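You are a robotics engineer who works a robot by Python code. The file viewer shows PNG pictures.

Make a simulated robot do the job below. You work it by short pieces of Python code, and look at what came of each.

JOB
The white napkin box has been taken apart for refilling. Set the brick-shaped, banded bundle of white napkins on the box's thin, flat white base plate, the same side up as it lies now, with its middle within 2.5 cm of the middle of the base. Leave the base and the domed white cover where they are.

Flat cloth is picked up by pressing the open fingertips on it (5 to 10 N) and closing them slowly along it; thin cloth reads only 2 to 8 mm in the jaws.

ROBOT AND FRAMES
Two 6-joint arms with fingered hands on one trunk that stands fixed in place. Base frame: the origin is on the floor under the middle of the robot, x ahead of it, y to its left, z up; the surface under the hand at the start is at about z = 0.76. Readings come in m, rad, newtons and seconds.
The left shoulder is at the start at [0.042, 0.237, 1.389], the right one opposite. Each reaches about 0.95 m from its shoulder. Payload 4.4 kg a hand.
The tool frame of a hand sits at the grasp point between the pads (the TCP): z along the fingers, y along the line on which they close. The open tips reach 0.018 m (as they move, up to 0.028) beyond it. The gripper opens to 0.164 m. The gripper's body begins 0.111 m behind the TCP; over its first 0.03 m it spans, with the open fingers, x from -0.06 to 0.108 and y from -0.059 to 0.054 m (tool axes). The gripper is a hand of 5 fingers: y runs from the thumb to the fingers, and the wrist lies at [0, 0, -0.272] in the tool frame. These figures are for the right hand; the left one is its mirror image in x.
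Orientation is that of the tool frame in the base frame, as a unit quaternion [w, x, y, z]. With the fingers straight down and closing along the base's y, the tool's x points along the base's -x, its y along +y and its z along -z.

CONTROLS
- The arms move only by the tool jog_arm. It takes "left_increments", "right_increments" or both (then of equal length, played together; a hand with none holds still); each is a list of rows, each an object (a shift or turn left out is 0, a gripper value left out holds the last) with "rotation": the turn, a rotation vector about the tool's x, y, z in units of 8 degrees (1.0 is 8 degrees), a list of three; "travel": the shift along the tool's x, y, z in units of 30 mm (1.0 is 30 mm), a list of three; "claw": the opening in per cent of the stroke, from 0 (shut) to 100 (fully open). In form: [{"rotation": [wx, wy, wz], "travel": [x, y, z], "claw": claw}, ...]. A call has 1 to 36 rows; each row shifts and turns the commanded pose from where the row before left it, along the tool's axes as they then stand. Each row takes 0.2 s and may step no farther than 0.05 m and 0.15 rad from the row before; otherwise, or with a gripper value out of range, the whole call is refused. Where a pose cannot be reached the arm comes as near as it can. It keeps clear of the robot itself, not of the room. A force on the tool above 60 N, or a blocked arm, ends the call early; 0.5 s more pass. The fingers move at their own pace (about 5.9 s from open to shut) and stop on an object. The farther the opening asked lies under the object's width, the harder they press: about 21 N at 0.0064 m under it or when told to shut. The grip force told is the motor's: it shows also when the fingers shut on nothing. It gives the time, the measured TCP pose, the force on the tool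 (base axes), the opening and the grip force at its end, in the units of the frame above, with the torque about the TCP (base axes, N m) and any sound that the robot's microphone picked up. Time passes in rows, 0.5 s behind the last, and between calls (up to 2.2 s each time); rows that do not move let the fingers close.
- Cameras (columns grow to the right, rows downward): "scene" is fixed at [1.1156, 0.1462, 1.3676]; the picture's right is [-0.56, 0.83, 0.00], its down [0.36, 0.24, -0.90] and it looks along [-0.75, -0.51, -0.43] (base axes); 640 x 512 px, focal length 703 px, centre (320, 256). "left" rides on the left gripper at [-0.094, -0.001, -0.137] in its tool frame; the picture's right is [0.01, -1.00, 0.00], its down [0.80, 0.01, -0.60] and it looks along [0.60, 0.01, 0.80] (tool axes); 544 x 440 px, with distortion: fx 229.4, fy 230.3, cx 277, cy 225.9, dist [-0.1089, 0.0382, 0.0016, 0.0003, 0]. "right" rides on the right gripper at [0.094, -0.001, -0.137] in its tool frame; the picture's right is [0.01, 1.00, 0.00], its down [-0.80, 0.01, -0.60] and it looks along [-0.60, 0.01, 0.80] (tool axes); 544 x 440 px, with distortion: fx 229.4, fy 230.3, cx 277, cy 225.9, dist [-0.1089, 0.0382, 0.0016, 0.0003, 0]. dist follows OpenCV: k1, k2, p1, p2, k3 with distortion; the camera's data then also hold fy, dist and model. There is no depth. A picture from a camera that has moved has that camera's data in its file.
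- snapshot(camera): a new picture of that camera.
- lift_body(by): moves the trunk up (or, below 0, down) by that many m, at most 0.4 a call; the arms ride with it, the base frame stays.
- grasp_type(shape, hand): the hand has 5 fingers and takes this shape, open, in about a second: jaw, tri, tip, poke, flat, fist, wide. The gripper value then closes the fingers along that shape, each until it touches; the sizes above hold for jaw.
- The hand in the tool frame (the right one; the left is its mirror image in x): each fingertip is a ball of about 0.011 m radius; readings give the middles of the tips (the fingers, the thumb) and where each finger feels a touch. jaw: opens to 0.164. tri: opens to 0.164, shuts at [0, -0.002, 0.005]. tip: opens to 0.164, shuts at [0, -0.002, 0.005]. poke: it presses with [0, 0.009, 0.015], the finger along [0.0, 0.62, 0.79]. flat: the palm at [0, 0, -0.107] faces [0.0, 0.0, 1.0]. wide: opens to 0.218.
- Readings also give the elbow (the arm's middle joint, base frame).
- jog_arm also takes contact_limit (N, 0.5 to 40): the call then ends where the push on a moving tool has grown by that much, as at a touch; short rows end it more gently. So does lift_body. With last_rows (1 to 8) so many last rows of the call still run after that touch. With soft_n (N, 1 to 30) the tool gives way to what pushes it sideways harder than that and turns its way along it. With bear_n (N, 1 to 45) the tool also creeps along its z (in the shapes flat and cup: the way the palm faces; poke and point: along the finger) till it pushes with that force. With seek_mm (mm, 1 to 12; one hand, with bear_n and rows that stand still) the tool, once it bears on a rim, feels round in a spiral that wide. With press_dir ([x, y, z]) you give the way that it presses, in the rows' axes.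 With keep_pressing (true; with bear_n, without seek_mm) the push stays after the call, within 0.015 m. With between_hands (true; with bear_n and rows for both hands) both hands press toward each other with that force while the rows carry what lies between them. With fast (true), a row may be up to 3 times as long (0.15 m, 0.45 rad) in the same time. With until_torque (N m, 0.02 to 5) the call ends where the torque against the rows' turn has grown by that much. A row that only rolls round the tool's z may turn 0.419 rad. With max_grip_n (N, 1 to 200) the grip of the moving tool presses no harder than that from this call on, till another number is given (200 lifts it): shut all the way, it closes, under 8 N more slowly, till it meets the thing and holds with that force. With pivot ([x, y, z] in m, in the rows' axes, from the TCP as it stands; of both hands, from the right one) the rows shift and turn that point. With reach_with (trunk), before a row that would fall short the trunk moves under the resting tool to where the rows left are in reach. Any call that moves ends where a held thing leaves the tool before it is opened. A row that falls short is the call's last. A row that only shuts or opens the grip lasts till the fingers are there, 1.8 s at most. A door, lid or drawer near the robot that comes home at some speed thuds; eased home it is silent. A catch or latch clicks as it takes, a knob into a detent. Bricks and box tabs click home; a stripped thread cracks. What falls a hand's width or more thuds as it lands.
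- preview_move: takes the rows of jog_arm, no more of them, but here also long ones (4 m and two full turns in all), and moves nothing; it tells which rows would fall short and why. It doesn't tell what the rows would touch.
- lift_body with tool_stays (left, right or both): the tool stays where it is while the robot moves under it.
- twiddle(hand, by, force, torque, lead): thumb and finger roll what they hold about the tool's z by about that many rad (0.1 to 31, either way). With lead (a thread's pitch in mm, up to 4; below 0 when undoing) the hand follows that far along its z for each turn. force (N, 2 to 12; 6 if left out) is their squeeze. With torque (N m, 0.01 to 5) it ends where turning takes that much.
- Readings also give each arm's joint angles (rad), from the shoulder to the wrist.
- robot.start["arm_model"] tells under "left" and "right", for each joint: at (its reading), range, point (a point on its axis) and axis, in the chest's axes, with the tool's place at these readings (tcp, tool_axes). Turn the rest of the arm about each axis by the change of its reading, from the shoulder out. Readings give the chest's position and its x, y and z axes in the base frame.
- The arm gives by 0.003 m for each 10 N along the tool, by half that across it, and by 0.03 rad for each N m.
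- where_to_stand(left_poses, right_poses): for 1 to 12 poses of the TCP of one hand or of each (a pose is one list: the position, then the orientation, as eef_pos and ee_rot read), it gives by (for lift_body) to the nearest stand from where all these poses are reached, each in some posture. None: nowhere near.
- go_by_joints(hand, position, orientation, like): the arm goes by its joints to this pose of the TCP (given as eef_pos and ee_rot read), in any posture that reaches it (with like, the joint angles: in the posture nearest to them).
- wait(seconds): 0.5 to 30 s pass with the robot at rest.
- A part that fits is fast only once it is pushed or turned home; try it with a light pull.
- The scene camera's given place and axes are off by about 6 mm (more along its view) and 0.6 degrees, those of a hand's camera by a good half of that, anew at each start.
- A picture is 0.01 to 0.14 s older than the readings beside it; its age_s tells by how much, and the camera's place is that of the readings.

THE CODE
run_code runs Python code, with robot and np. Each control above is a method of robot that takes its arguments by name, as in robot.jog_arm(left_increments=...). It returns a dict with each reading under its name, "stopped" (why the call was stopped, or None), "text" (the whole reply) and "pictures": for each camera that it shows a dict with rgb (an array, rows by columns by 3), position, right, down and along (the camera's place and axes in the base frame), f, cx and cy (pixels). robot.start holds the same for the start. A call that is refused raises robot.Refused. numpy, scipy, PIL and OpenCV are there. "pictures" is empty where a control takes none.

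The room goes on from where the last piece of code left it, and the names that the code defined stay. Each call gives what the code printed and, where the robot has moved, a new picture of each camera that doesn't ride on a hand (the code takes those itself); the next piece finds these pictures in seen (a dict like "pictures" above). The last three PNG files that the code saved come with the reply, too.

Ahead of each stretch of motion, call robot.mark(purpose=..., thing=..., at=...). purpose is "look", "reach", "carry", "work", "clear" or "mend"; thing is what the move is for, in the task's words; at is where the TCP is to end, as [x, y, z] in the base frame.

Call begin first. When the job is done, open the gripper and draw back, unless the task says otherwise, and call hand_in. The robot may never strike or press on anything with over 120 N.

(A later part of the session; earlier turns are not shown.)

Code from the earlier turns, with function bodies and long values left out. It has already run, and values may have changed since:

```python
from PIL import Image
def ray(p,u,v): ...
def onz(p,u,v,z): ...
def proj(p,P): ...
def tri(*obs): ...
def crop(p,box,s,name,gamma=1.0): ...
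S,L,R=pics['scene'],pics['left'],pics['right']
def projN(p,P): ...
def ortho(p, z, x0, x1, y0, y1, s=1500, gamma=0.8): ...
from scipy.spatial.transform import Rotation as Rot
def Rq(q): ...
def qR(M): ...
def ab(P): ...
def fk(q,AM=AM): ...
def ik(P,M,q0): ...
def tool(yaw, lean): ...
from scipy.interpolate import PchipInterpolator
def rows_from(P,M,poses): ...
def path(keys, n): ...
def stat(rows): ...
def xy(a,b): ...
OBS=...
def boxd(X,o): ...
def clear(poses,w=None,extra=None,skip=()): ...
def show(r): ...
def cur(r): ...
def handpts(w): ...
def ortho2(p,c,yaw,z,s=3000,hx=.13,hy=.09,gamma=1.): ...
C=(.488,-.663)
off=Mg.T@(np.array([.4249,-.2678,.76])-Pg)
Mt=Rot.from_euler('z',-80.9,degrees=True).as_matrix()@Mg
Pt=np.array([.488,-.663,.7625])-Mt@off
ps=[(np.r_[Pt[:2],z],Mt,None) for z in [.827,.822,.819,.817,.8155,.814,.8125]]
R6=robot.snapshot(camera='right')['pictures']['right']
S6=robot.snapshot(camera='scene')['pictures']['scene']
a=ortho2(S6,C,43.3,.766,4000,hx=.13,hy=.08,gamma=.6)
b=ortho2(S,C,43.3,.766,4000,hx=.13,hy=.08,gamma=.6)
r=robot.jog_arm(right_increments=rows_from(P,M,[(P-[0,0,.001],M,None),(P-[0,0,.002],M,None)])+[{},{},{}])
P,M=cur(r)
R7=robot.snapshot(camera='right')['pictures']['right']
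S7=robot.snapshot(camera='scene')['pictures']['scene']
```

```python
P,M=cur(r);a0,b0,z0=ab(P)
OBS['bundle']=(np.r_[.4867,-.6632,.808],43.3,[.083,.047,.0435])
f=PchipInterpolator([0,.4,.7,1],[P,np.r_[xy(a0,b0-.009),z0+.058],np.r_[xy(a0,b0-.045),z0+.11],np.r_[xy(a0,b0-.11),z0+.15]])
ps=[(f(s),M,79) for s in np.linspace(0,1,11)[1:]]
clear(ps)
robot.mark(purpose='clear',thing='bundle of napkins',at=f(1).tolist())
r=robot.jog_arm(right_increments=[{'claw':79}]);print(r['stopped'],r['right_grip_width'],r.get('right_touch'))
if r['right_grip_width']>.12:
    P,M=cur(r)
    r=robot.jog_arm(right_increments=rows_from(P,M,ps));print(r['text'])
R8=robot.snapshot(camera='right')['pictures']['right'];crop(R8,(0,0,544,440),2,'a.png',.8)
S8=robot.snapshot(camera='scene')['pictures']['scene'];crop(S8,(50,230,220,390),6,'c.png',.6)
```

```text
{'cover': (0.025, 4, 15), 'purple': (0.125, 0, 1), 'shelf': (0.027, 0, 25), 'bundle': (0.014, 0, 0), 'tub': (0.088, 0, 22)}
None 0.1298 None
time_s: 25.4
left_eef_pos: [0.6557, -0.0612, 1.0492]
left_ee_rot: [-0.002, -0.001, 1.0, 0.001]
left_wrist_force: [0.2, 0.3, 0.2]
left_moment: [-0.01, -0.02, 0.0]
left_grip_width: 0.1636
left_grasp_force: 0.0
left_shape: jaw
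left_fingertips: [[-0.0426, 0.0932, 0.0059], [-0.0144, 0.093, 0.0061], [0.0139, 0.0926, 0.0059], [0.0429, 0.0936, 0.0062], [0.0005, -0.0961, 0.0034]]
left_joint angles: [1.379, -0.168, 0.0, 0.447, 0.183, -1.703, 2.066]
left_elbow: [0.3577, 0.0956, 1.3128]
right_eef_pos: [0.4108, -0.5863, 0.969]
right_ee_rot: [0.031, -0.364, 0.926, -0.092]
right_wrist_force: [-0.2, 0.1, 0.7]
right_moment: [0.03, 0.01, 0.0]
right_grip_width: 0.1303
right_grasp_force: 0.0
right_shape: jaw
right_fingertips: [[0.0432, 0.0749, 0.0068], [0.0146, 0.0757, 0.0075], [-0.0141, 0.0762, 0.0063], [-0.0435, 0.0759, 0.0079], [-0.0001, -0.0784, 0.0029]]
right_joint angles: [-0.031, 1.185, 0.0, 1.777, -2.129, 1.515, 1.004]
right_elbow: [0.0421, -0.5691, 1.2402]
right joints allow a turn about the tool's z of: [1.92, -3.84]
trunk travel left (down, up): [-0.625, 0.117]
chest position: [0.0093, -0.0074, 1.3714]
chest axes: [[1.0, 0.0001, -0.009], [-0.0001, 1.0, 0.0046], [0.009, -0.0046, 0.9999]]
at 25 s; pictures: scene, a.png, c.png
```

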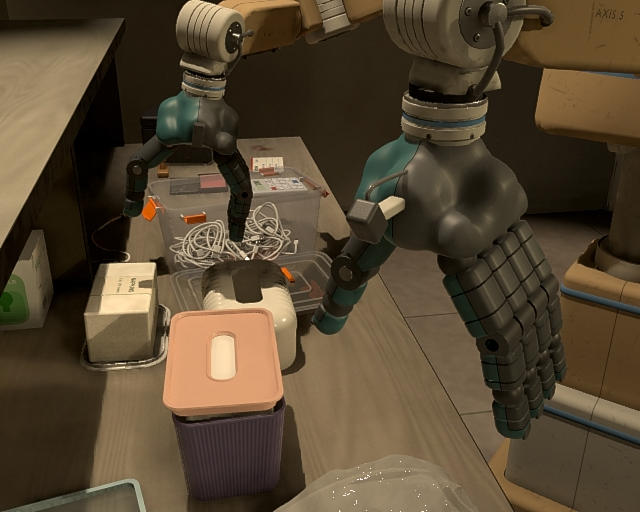

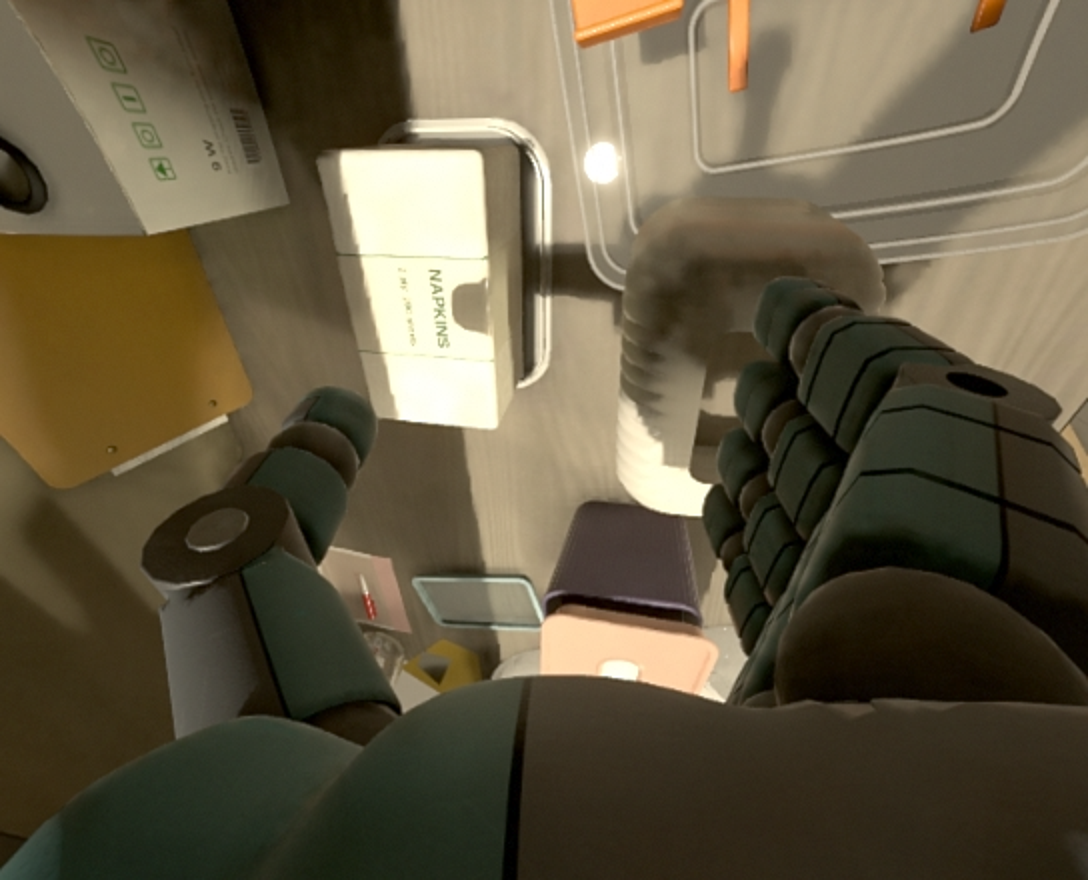

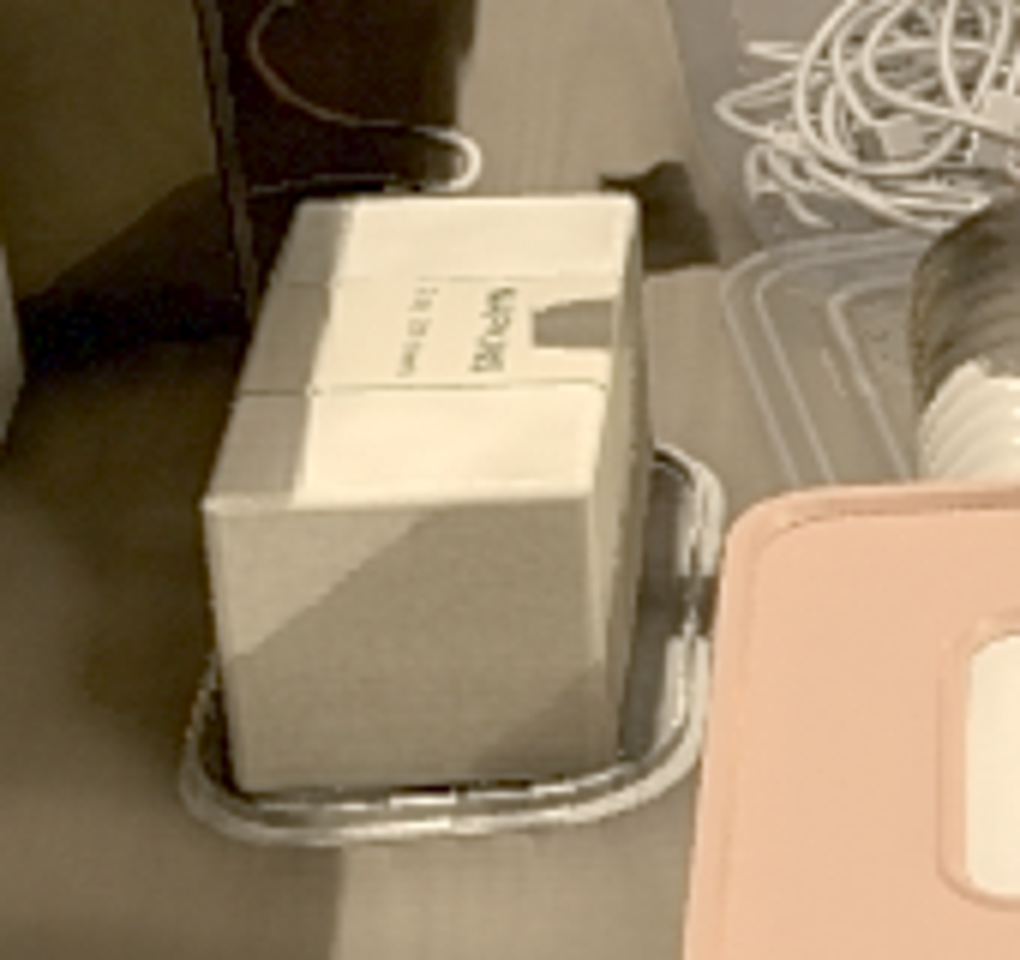

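```python
Image.fromarray(np.vstack([ortho2(R8,C,43.3,.764,4000,hy=.08),ortho2(R8,C,43.3,.852,4000,hy=.08)])).save('a.png')
Image.fromarray(np.hstack([S['rgb'],S8['rgb']])).save('b.png')
```

```text
at 25 s; pictures: a.png, b.png
```

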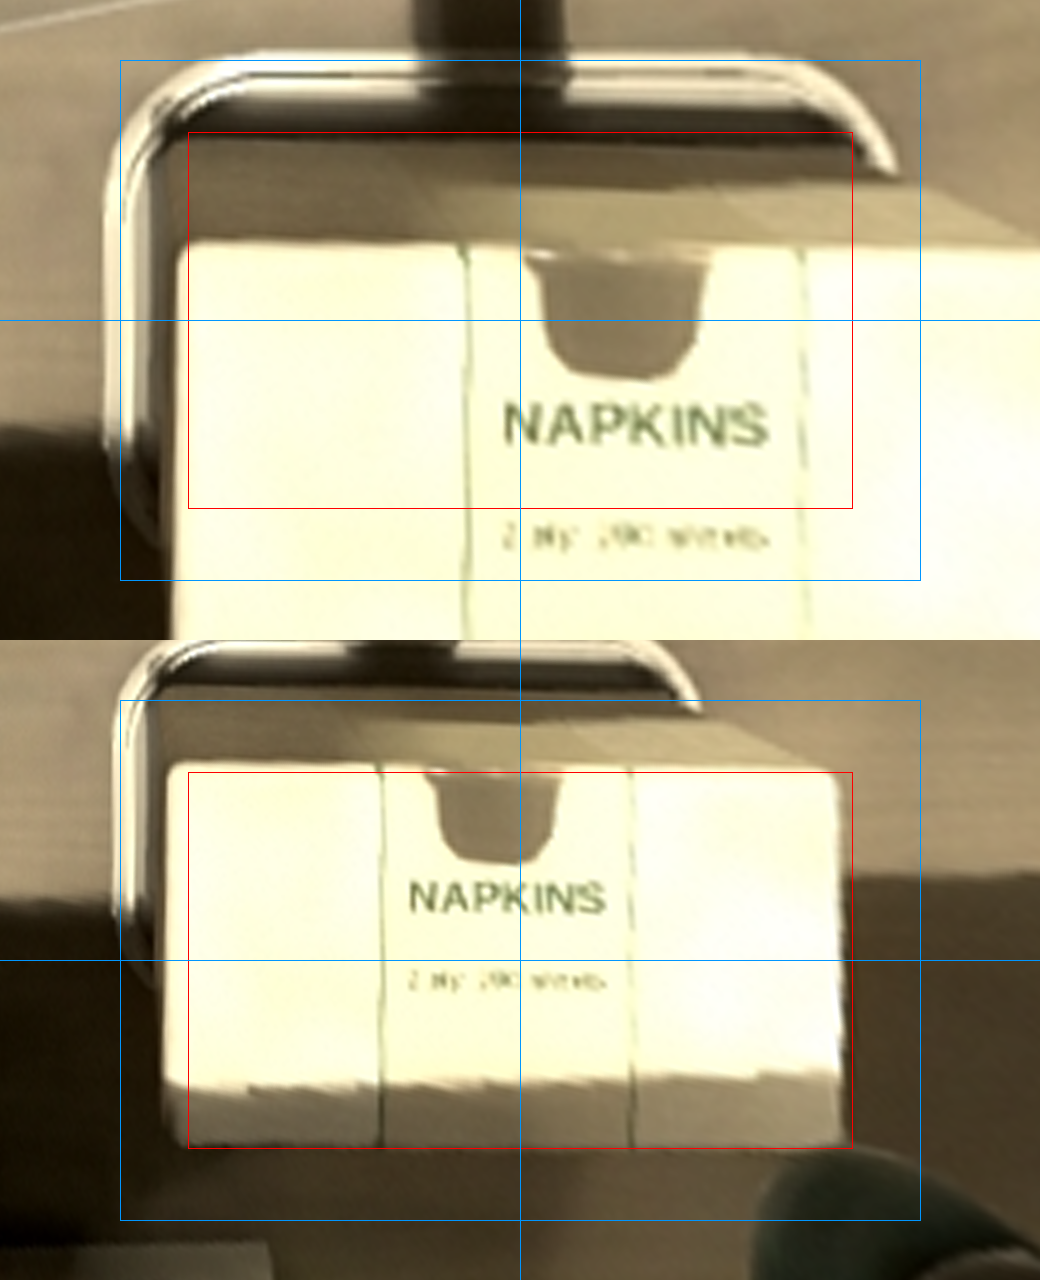

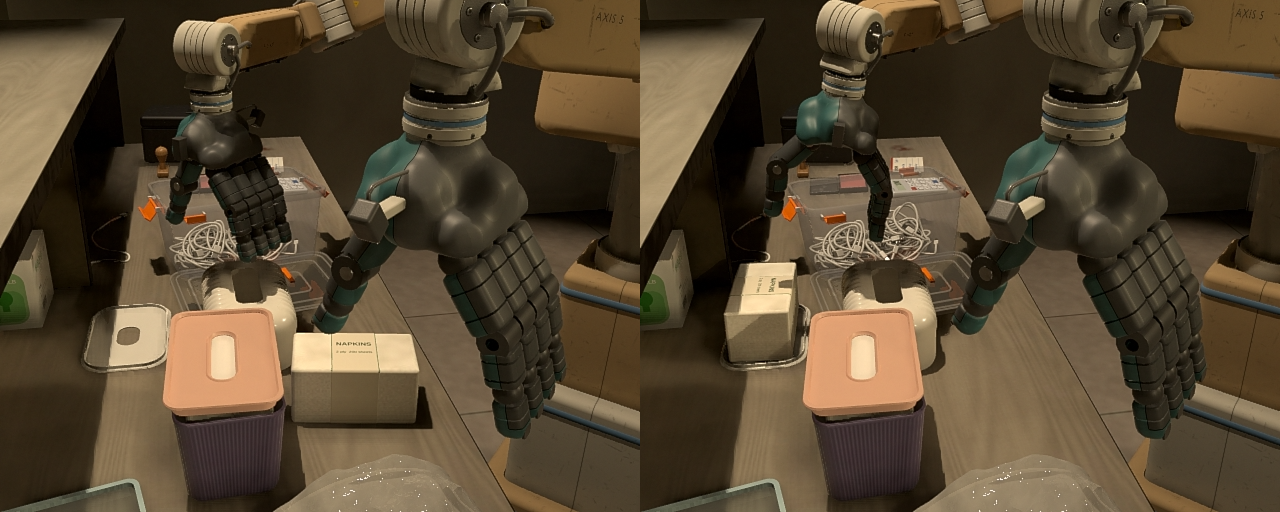

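Request:
hand_in()

```text
Handed in.
```

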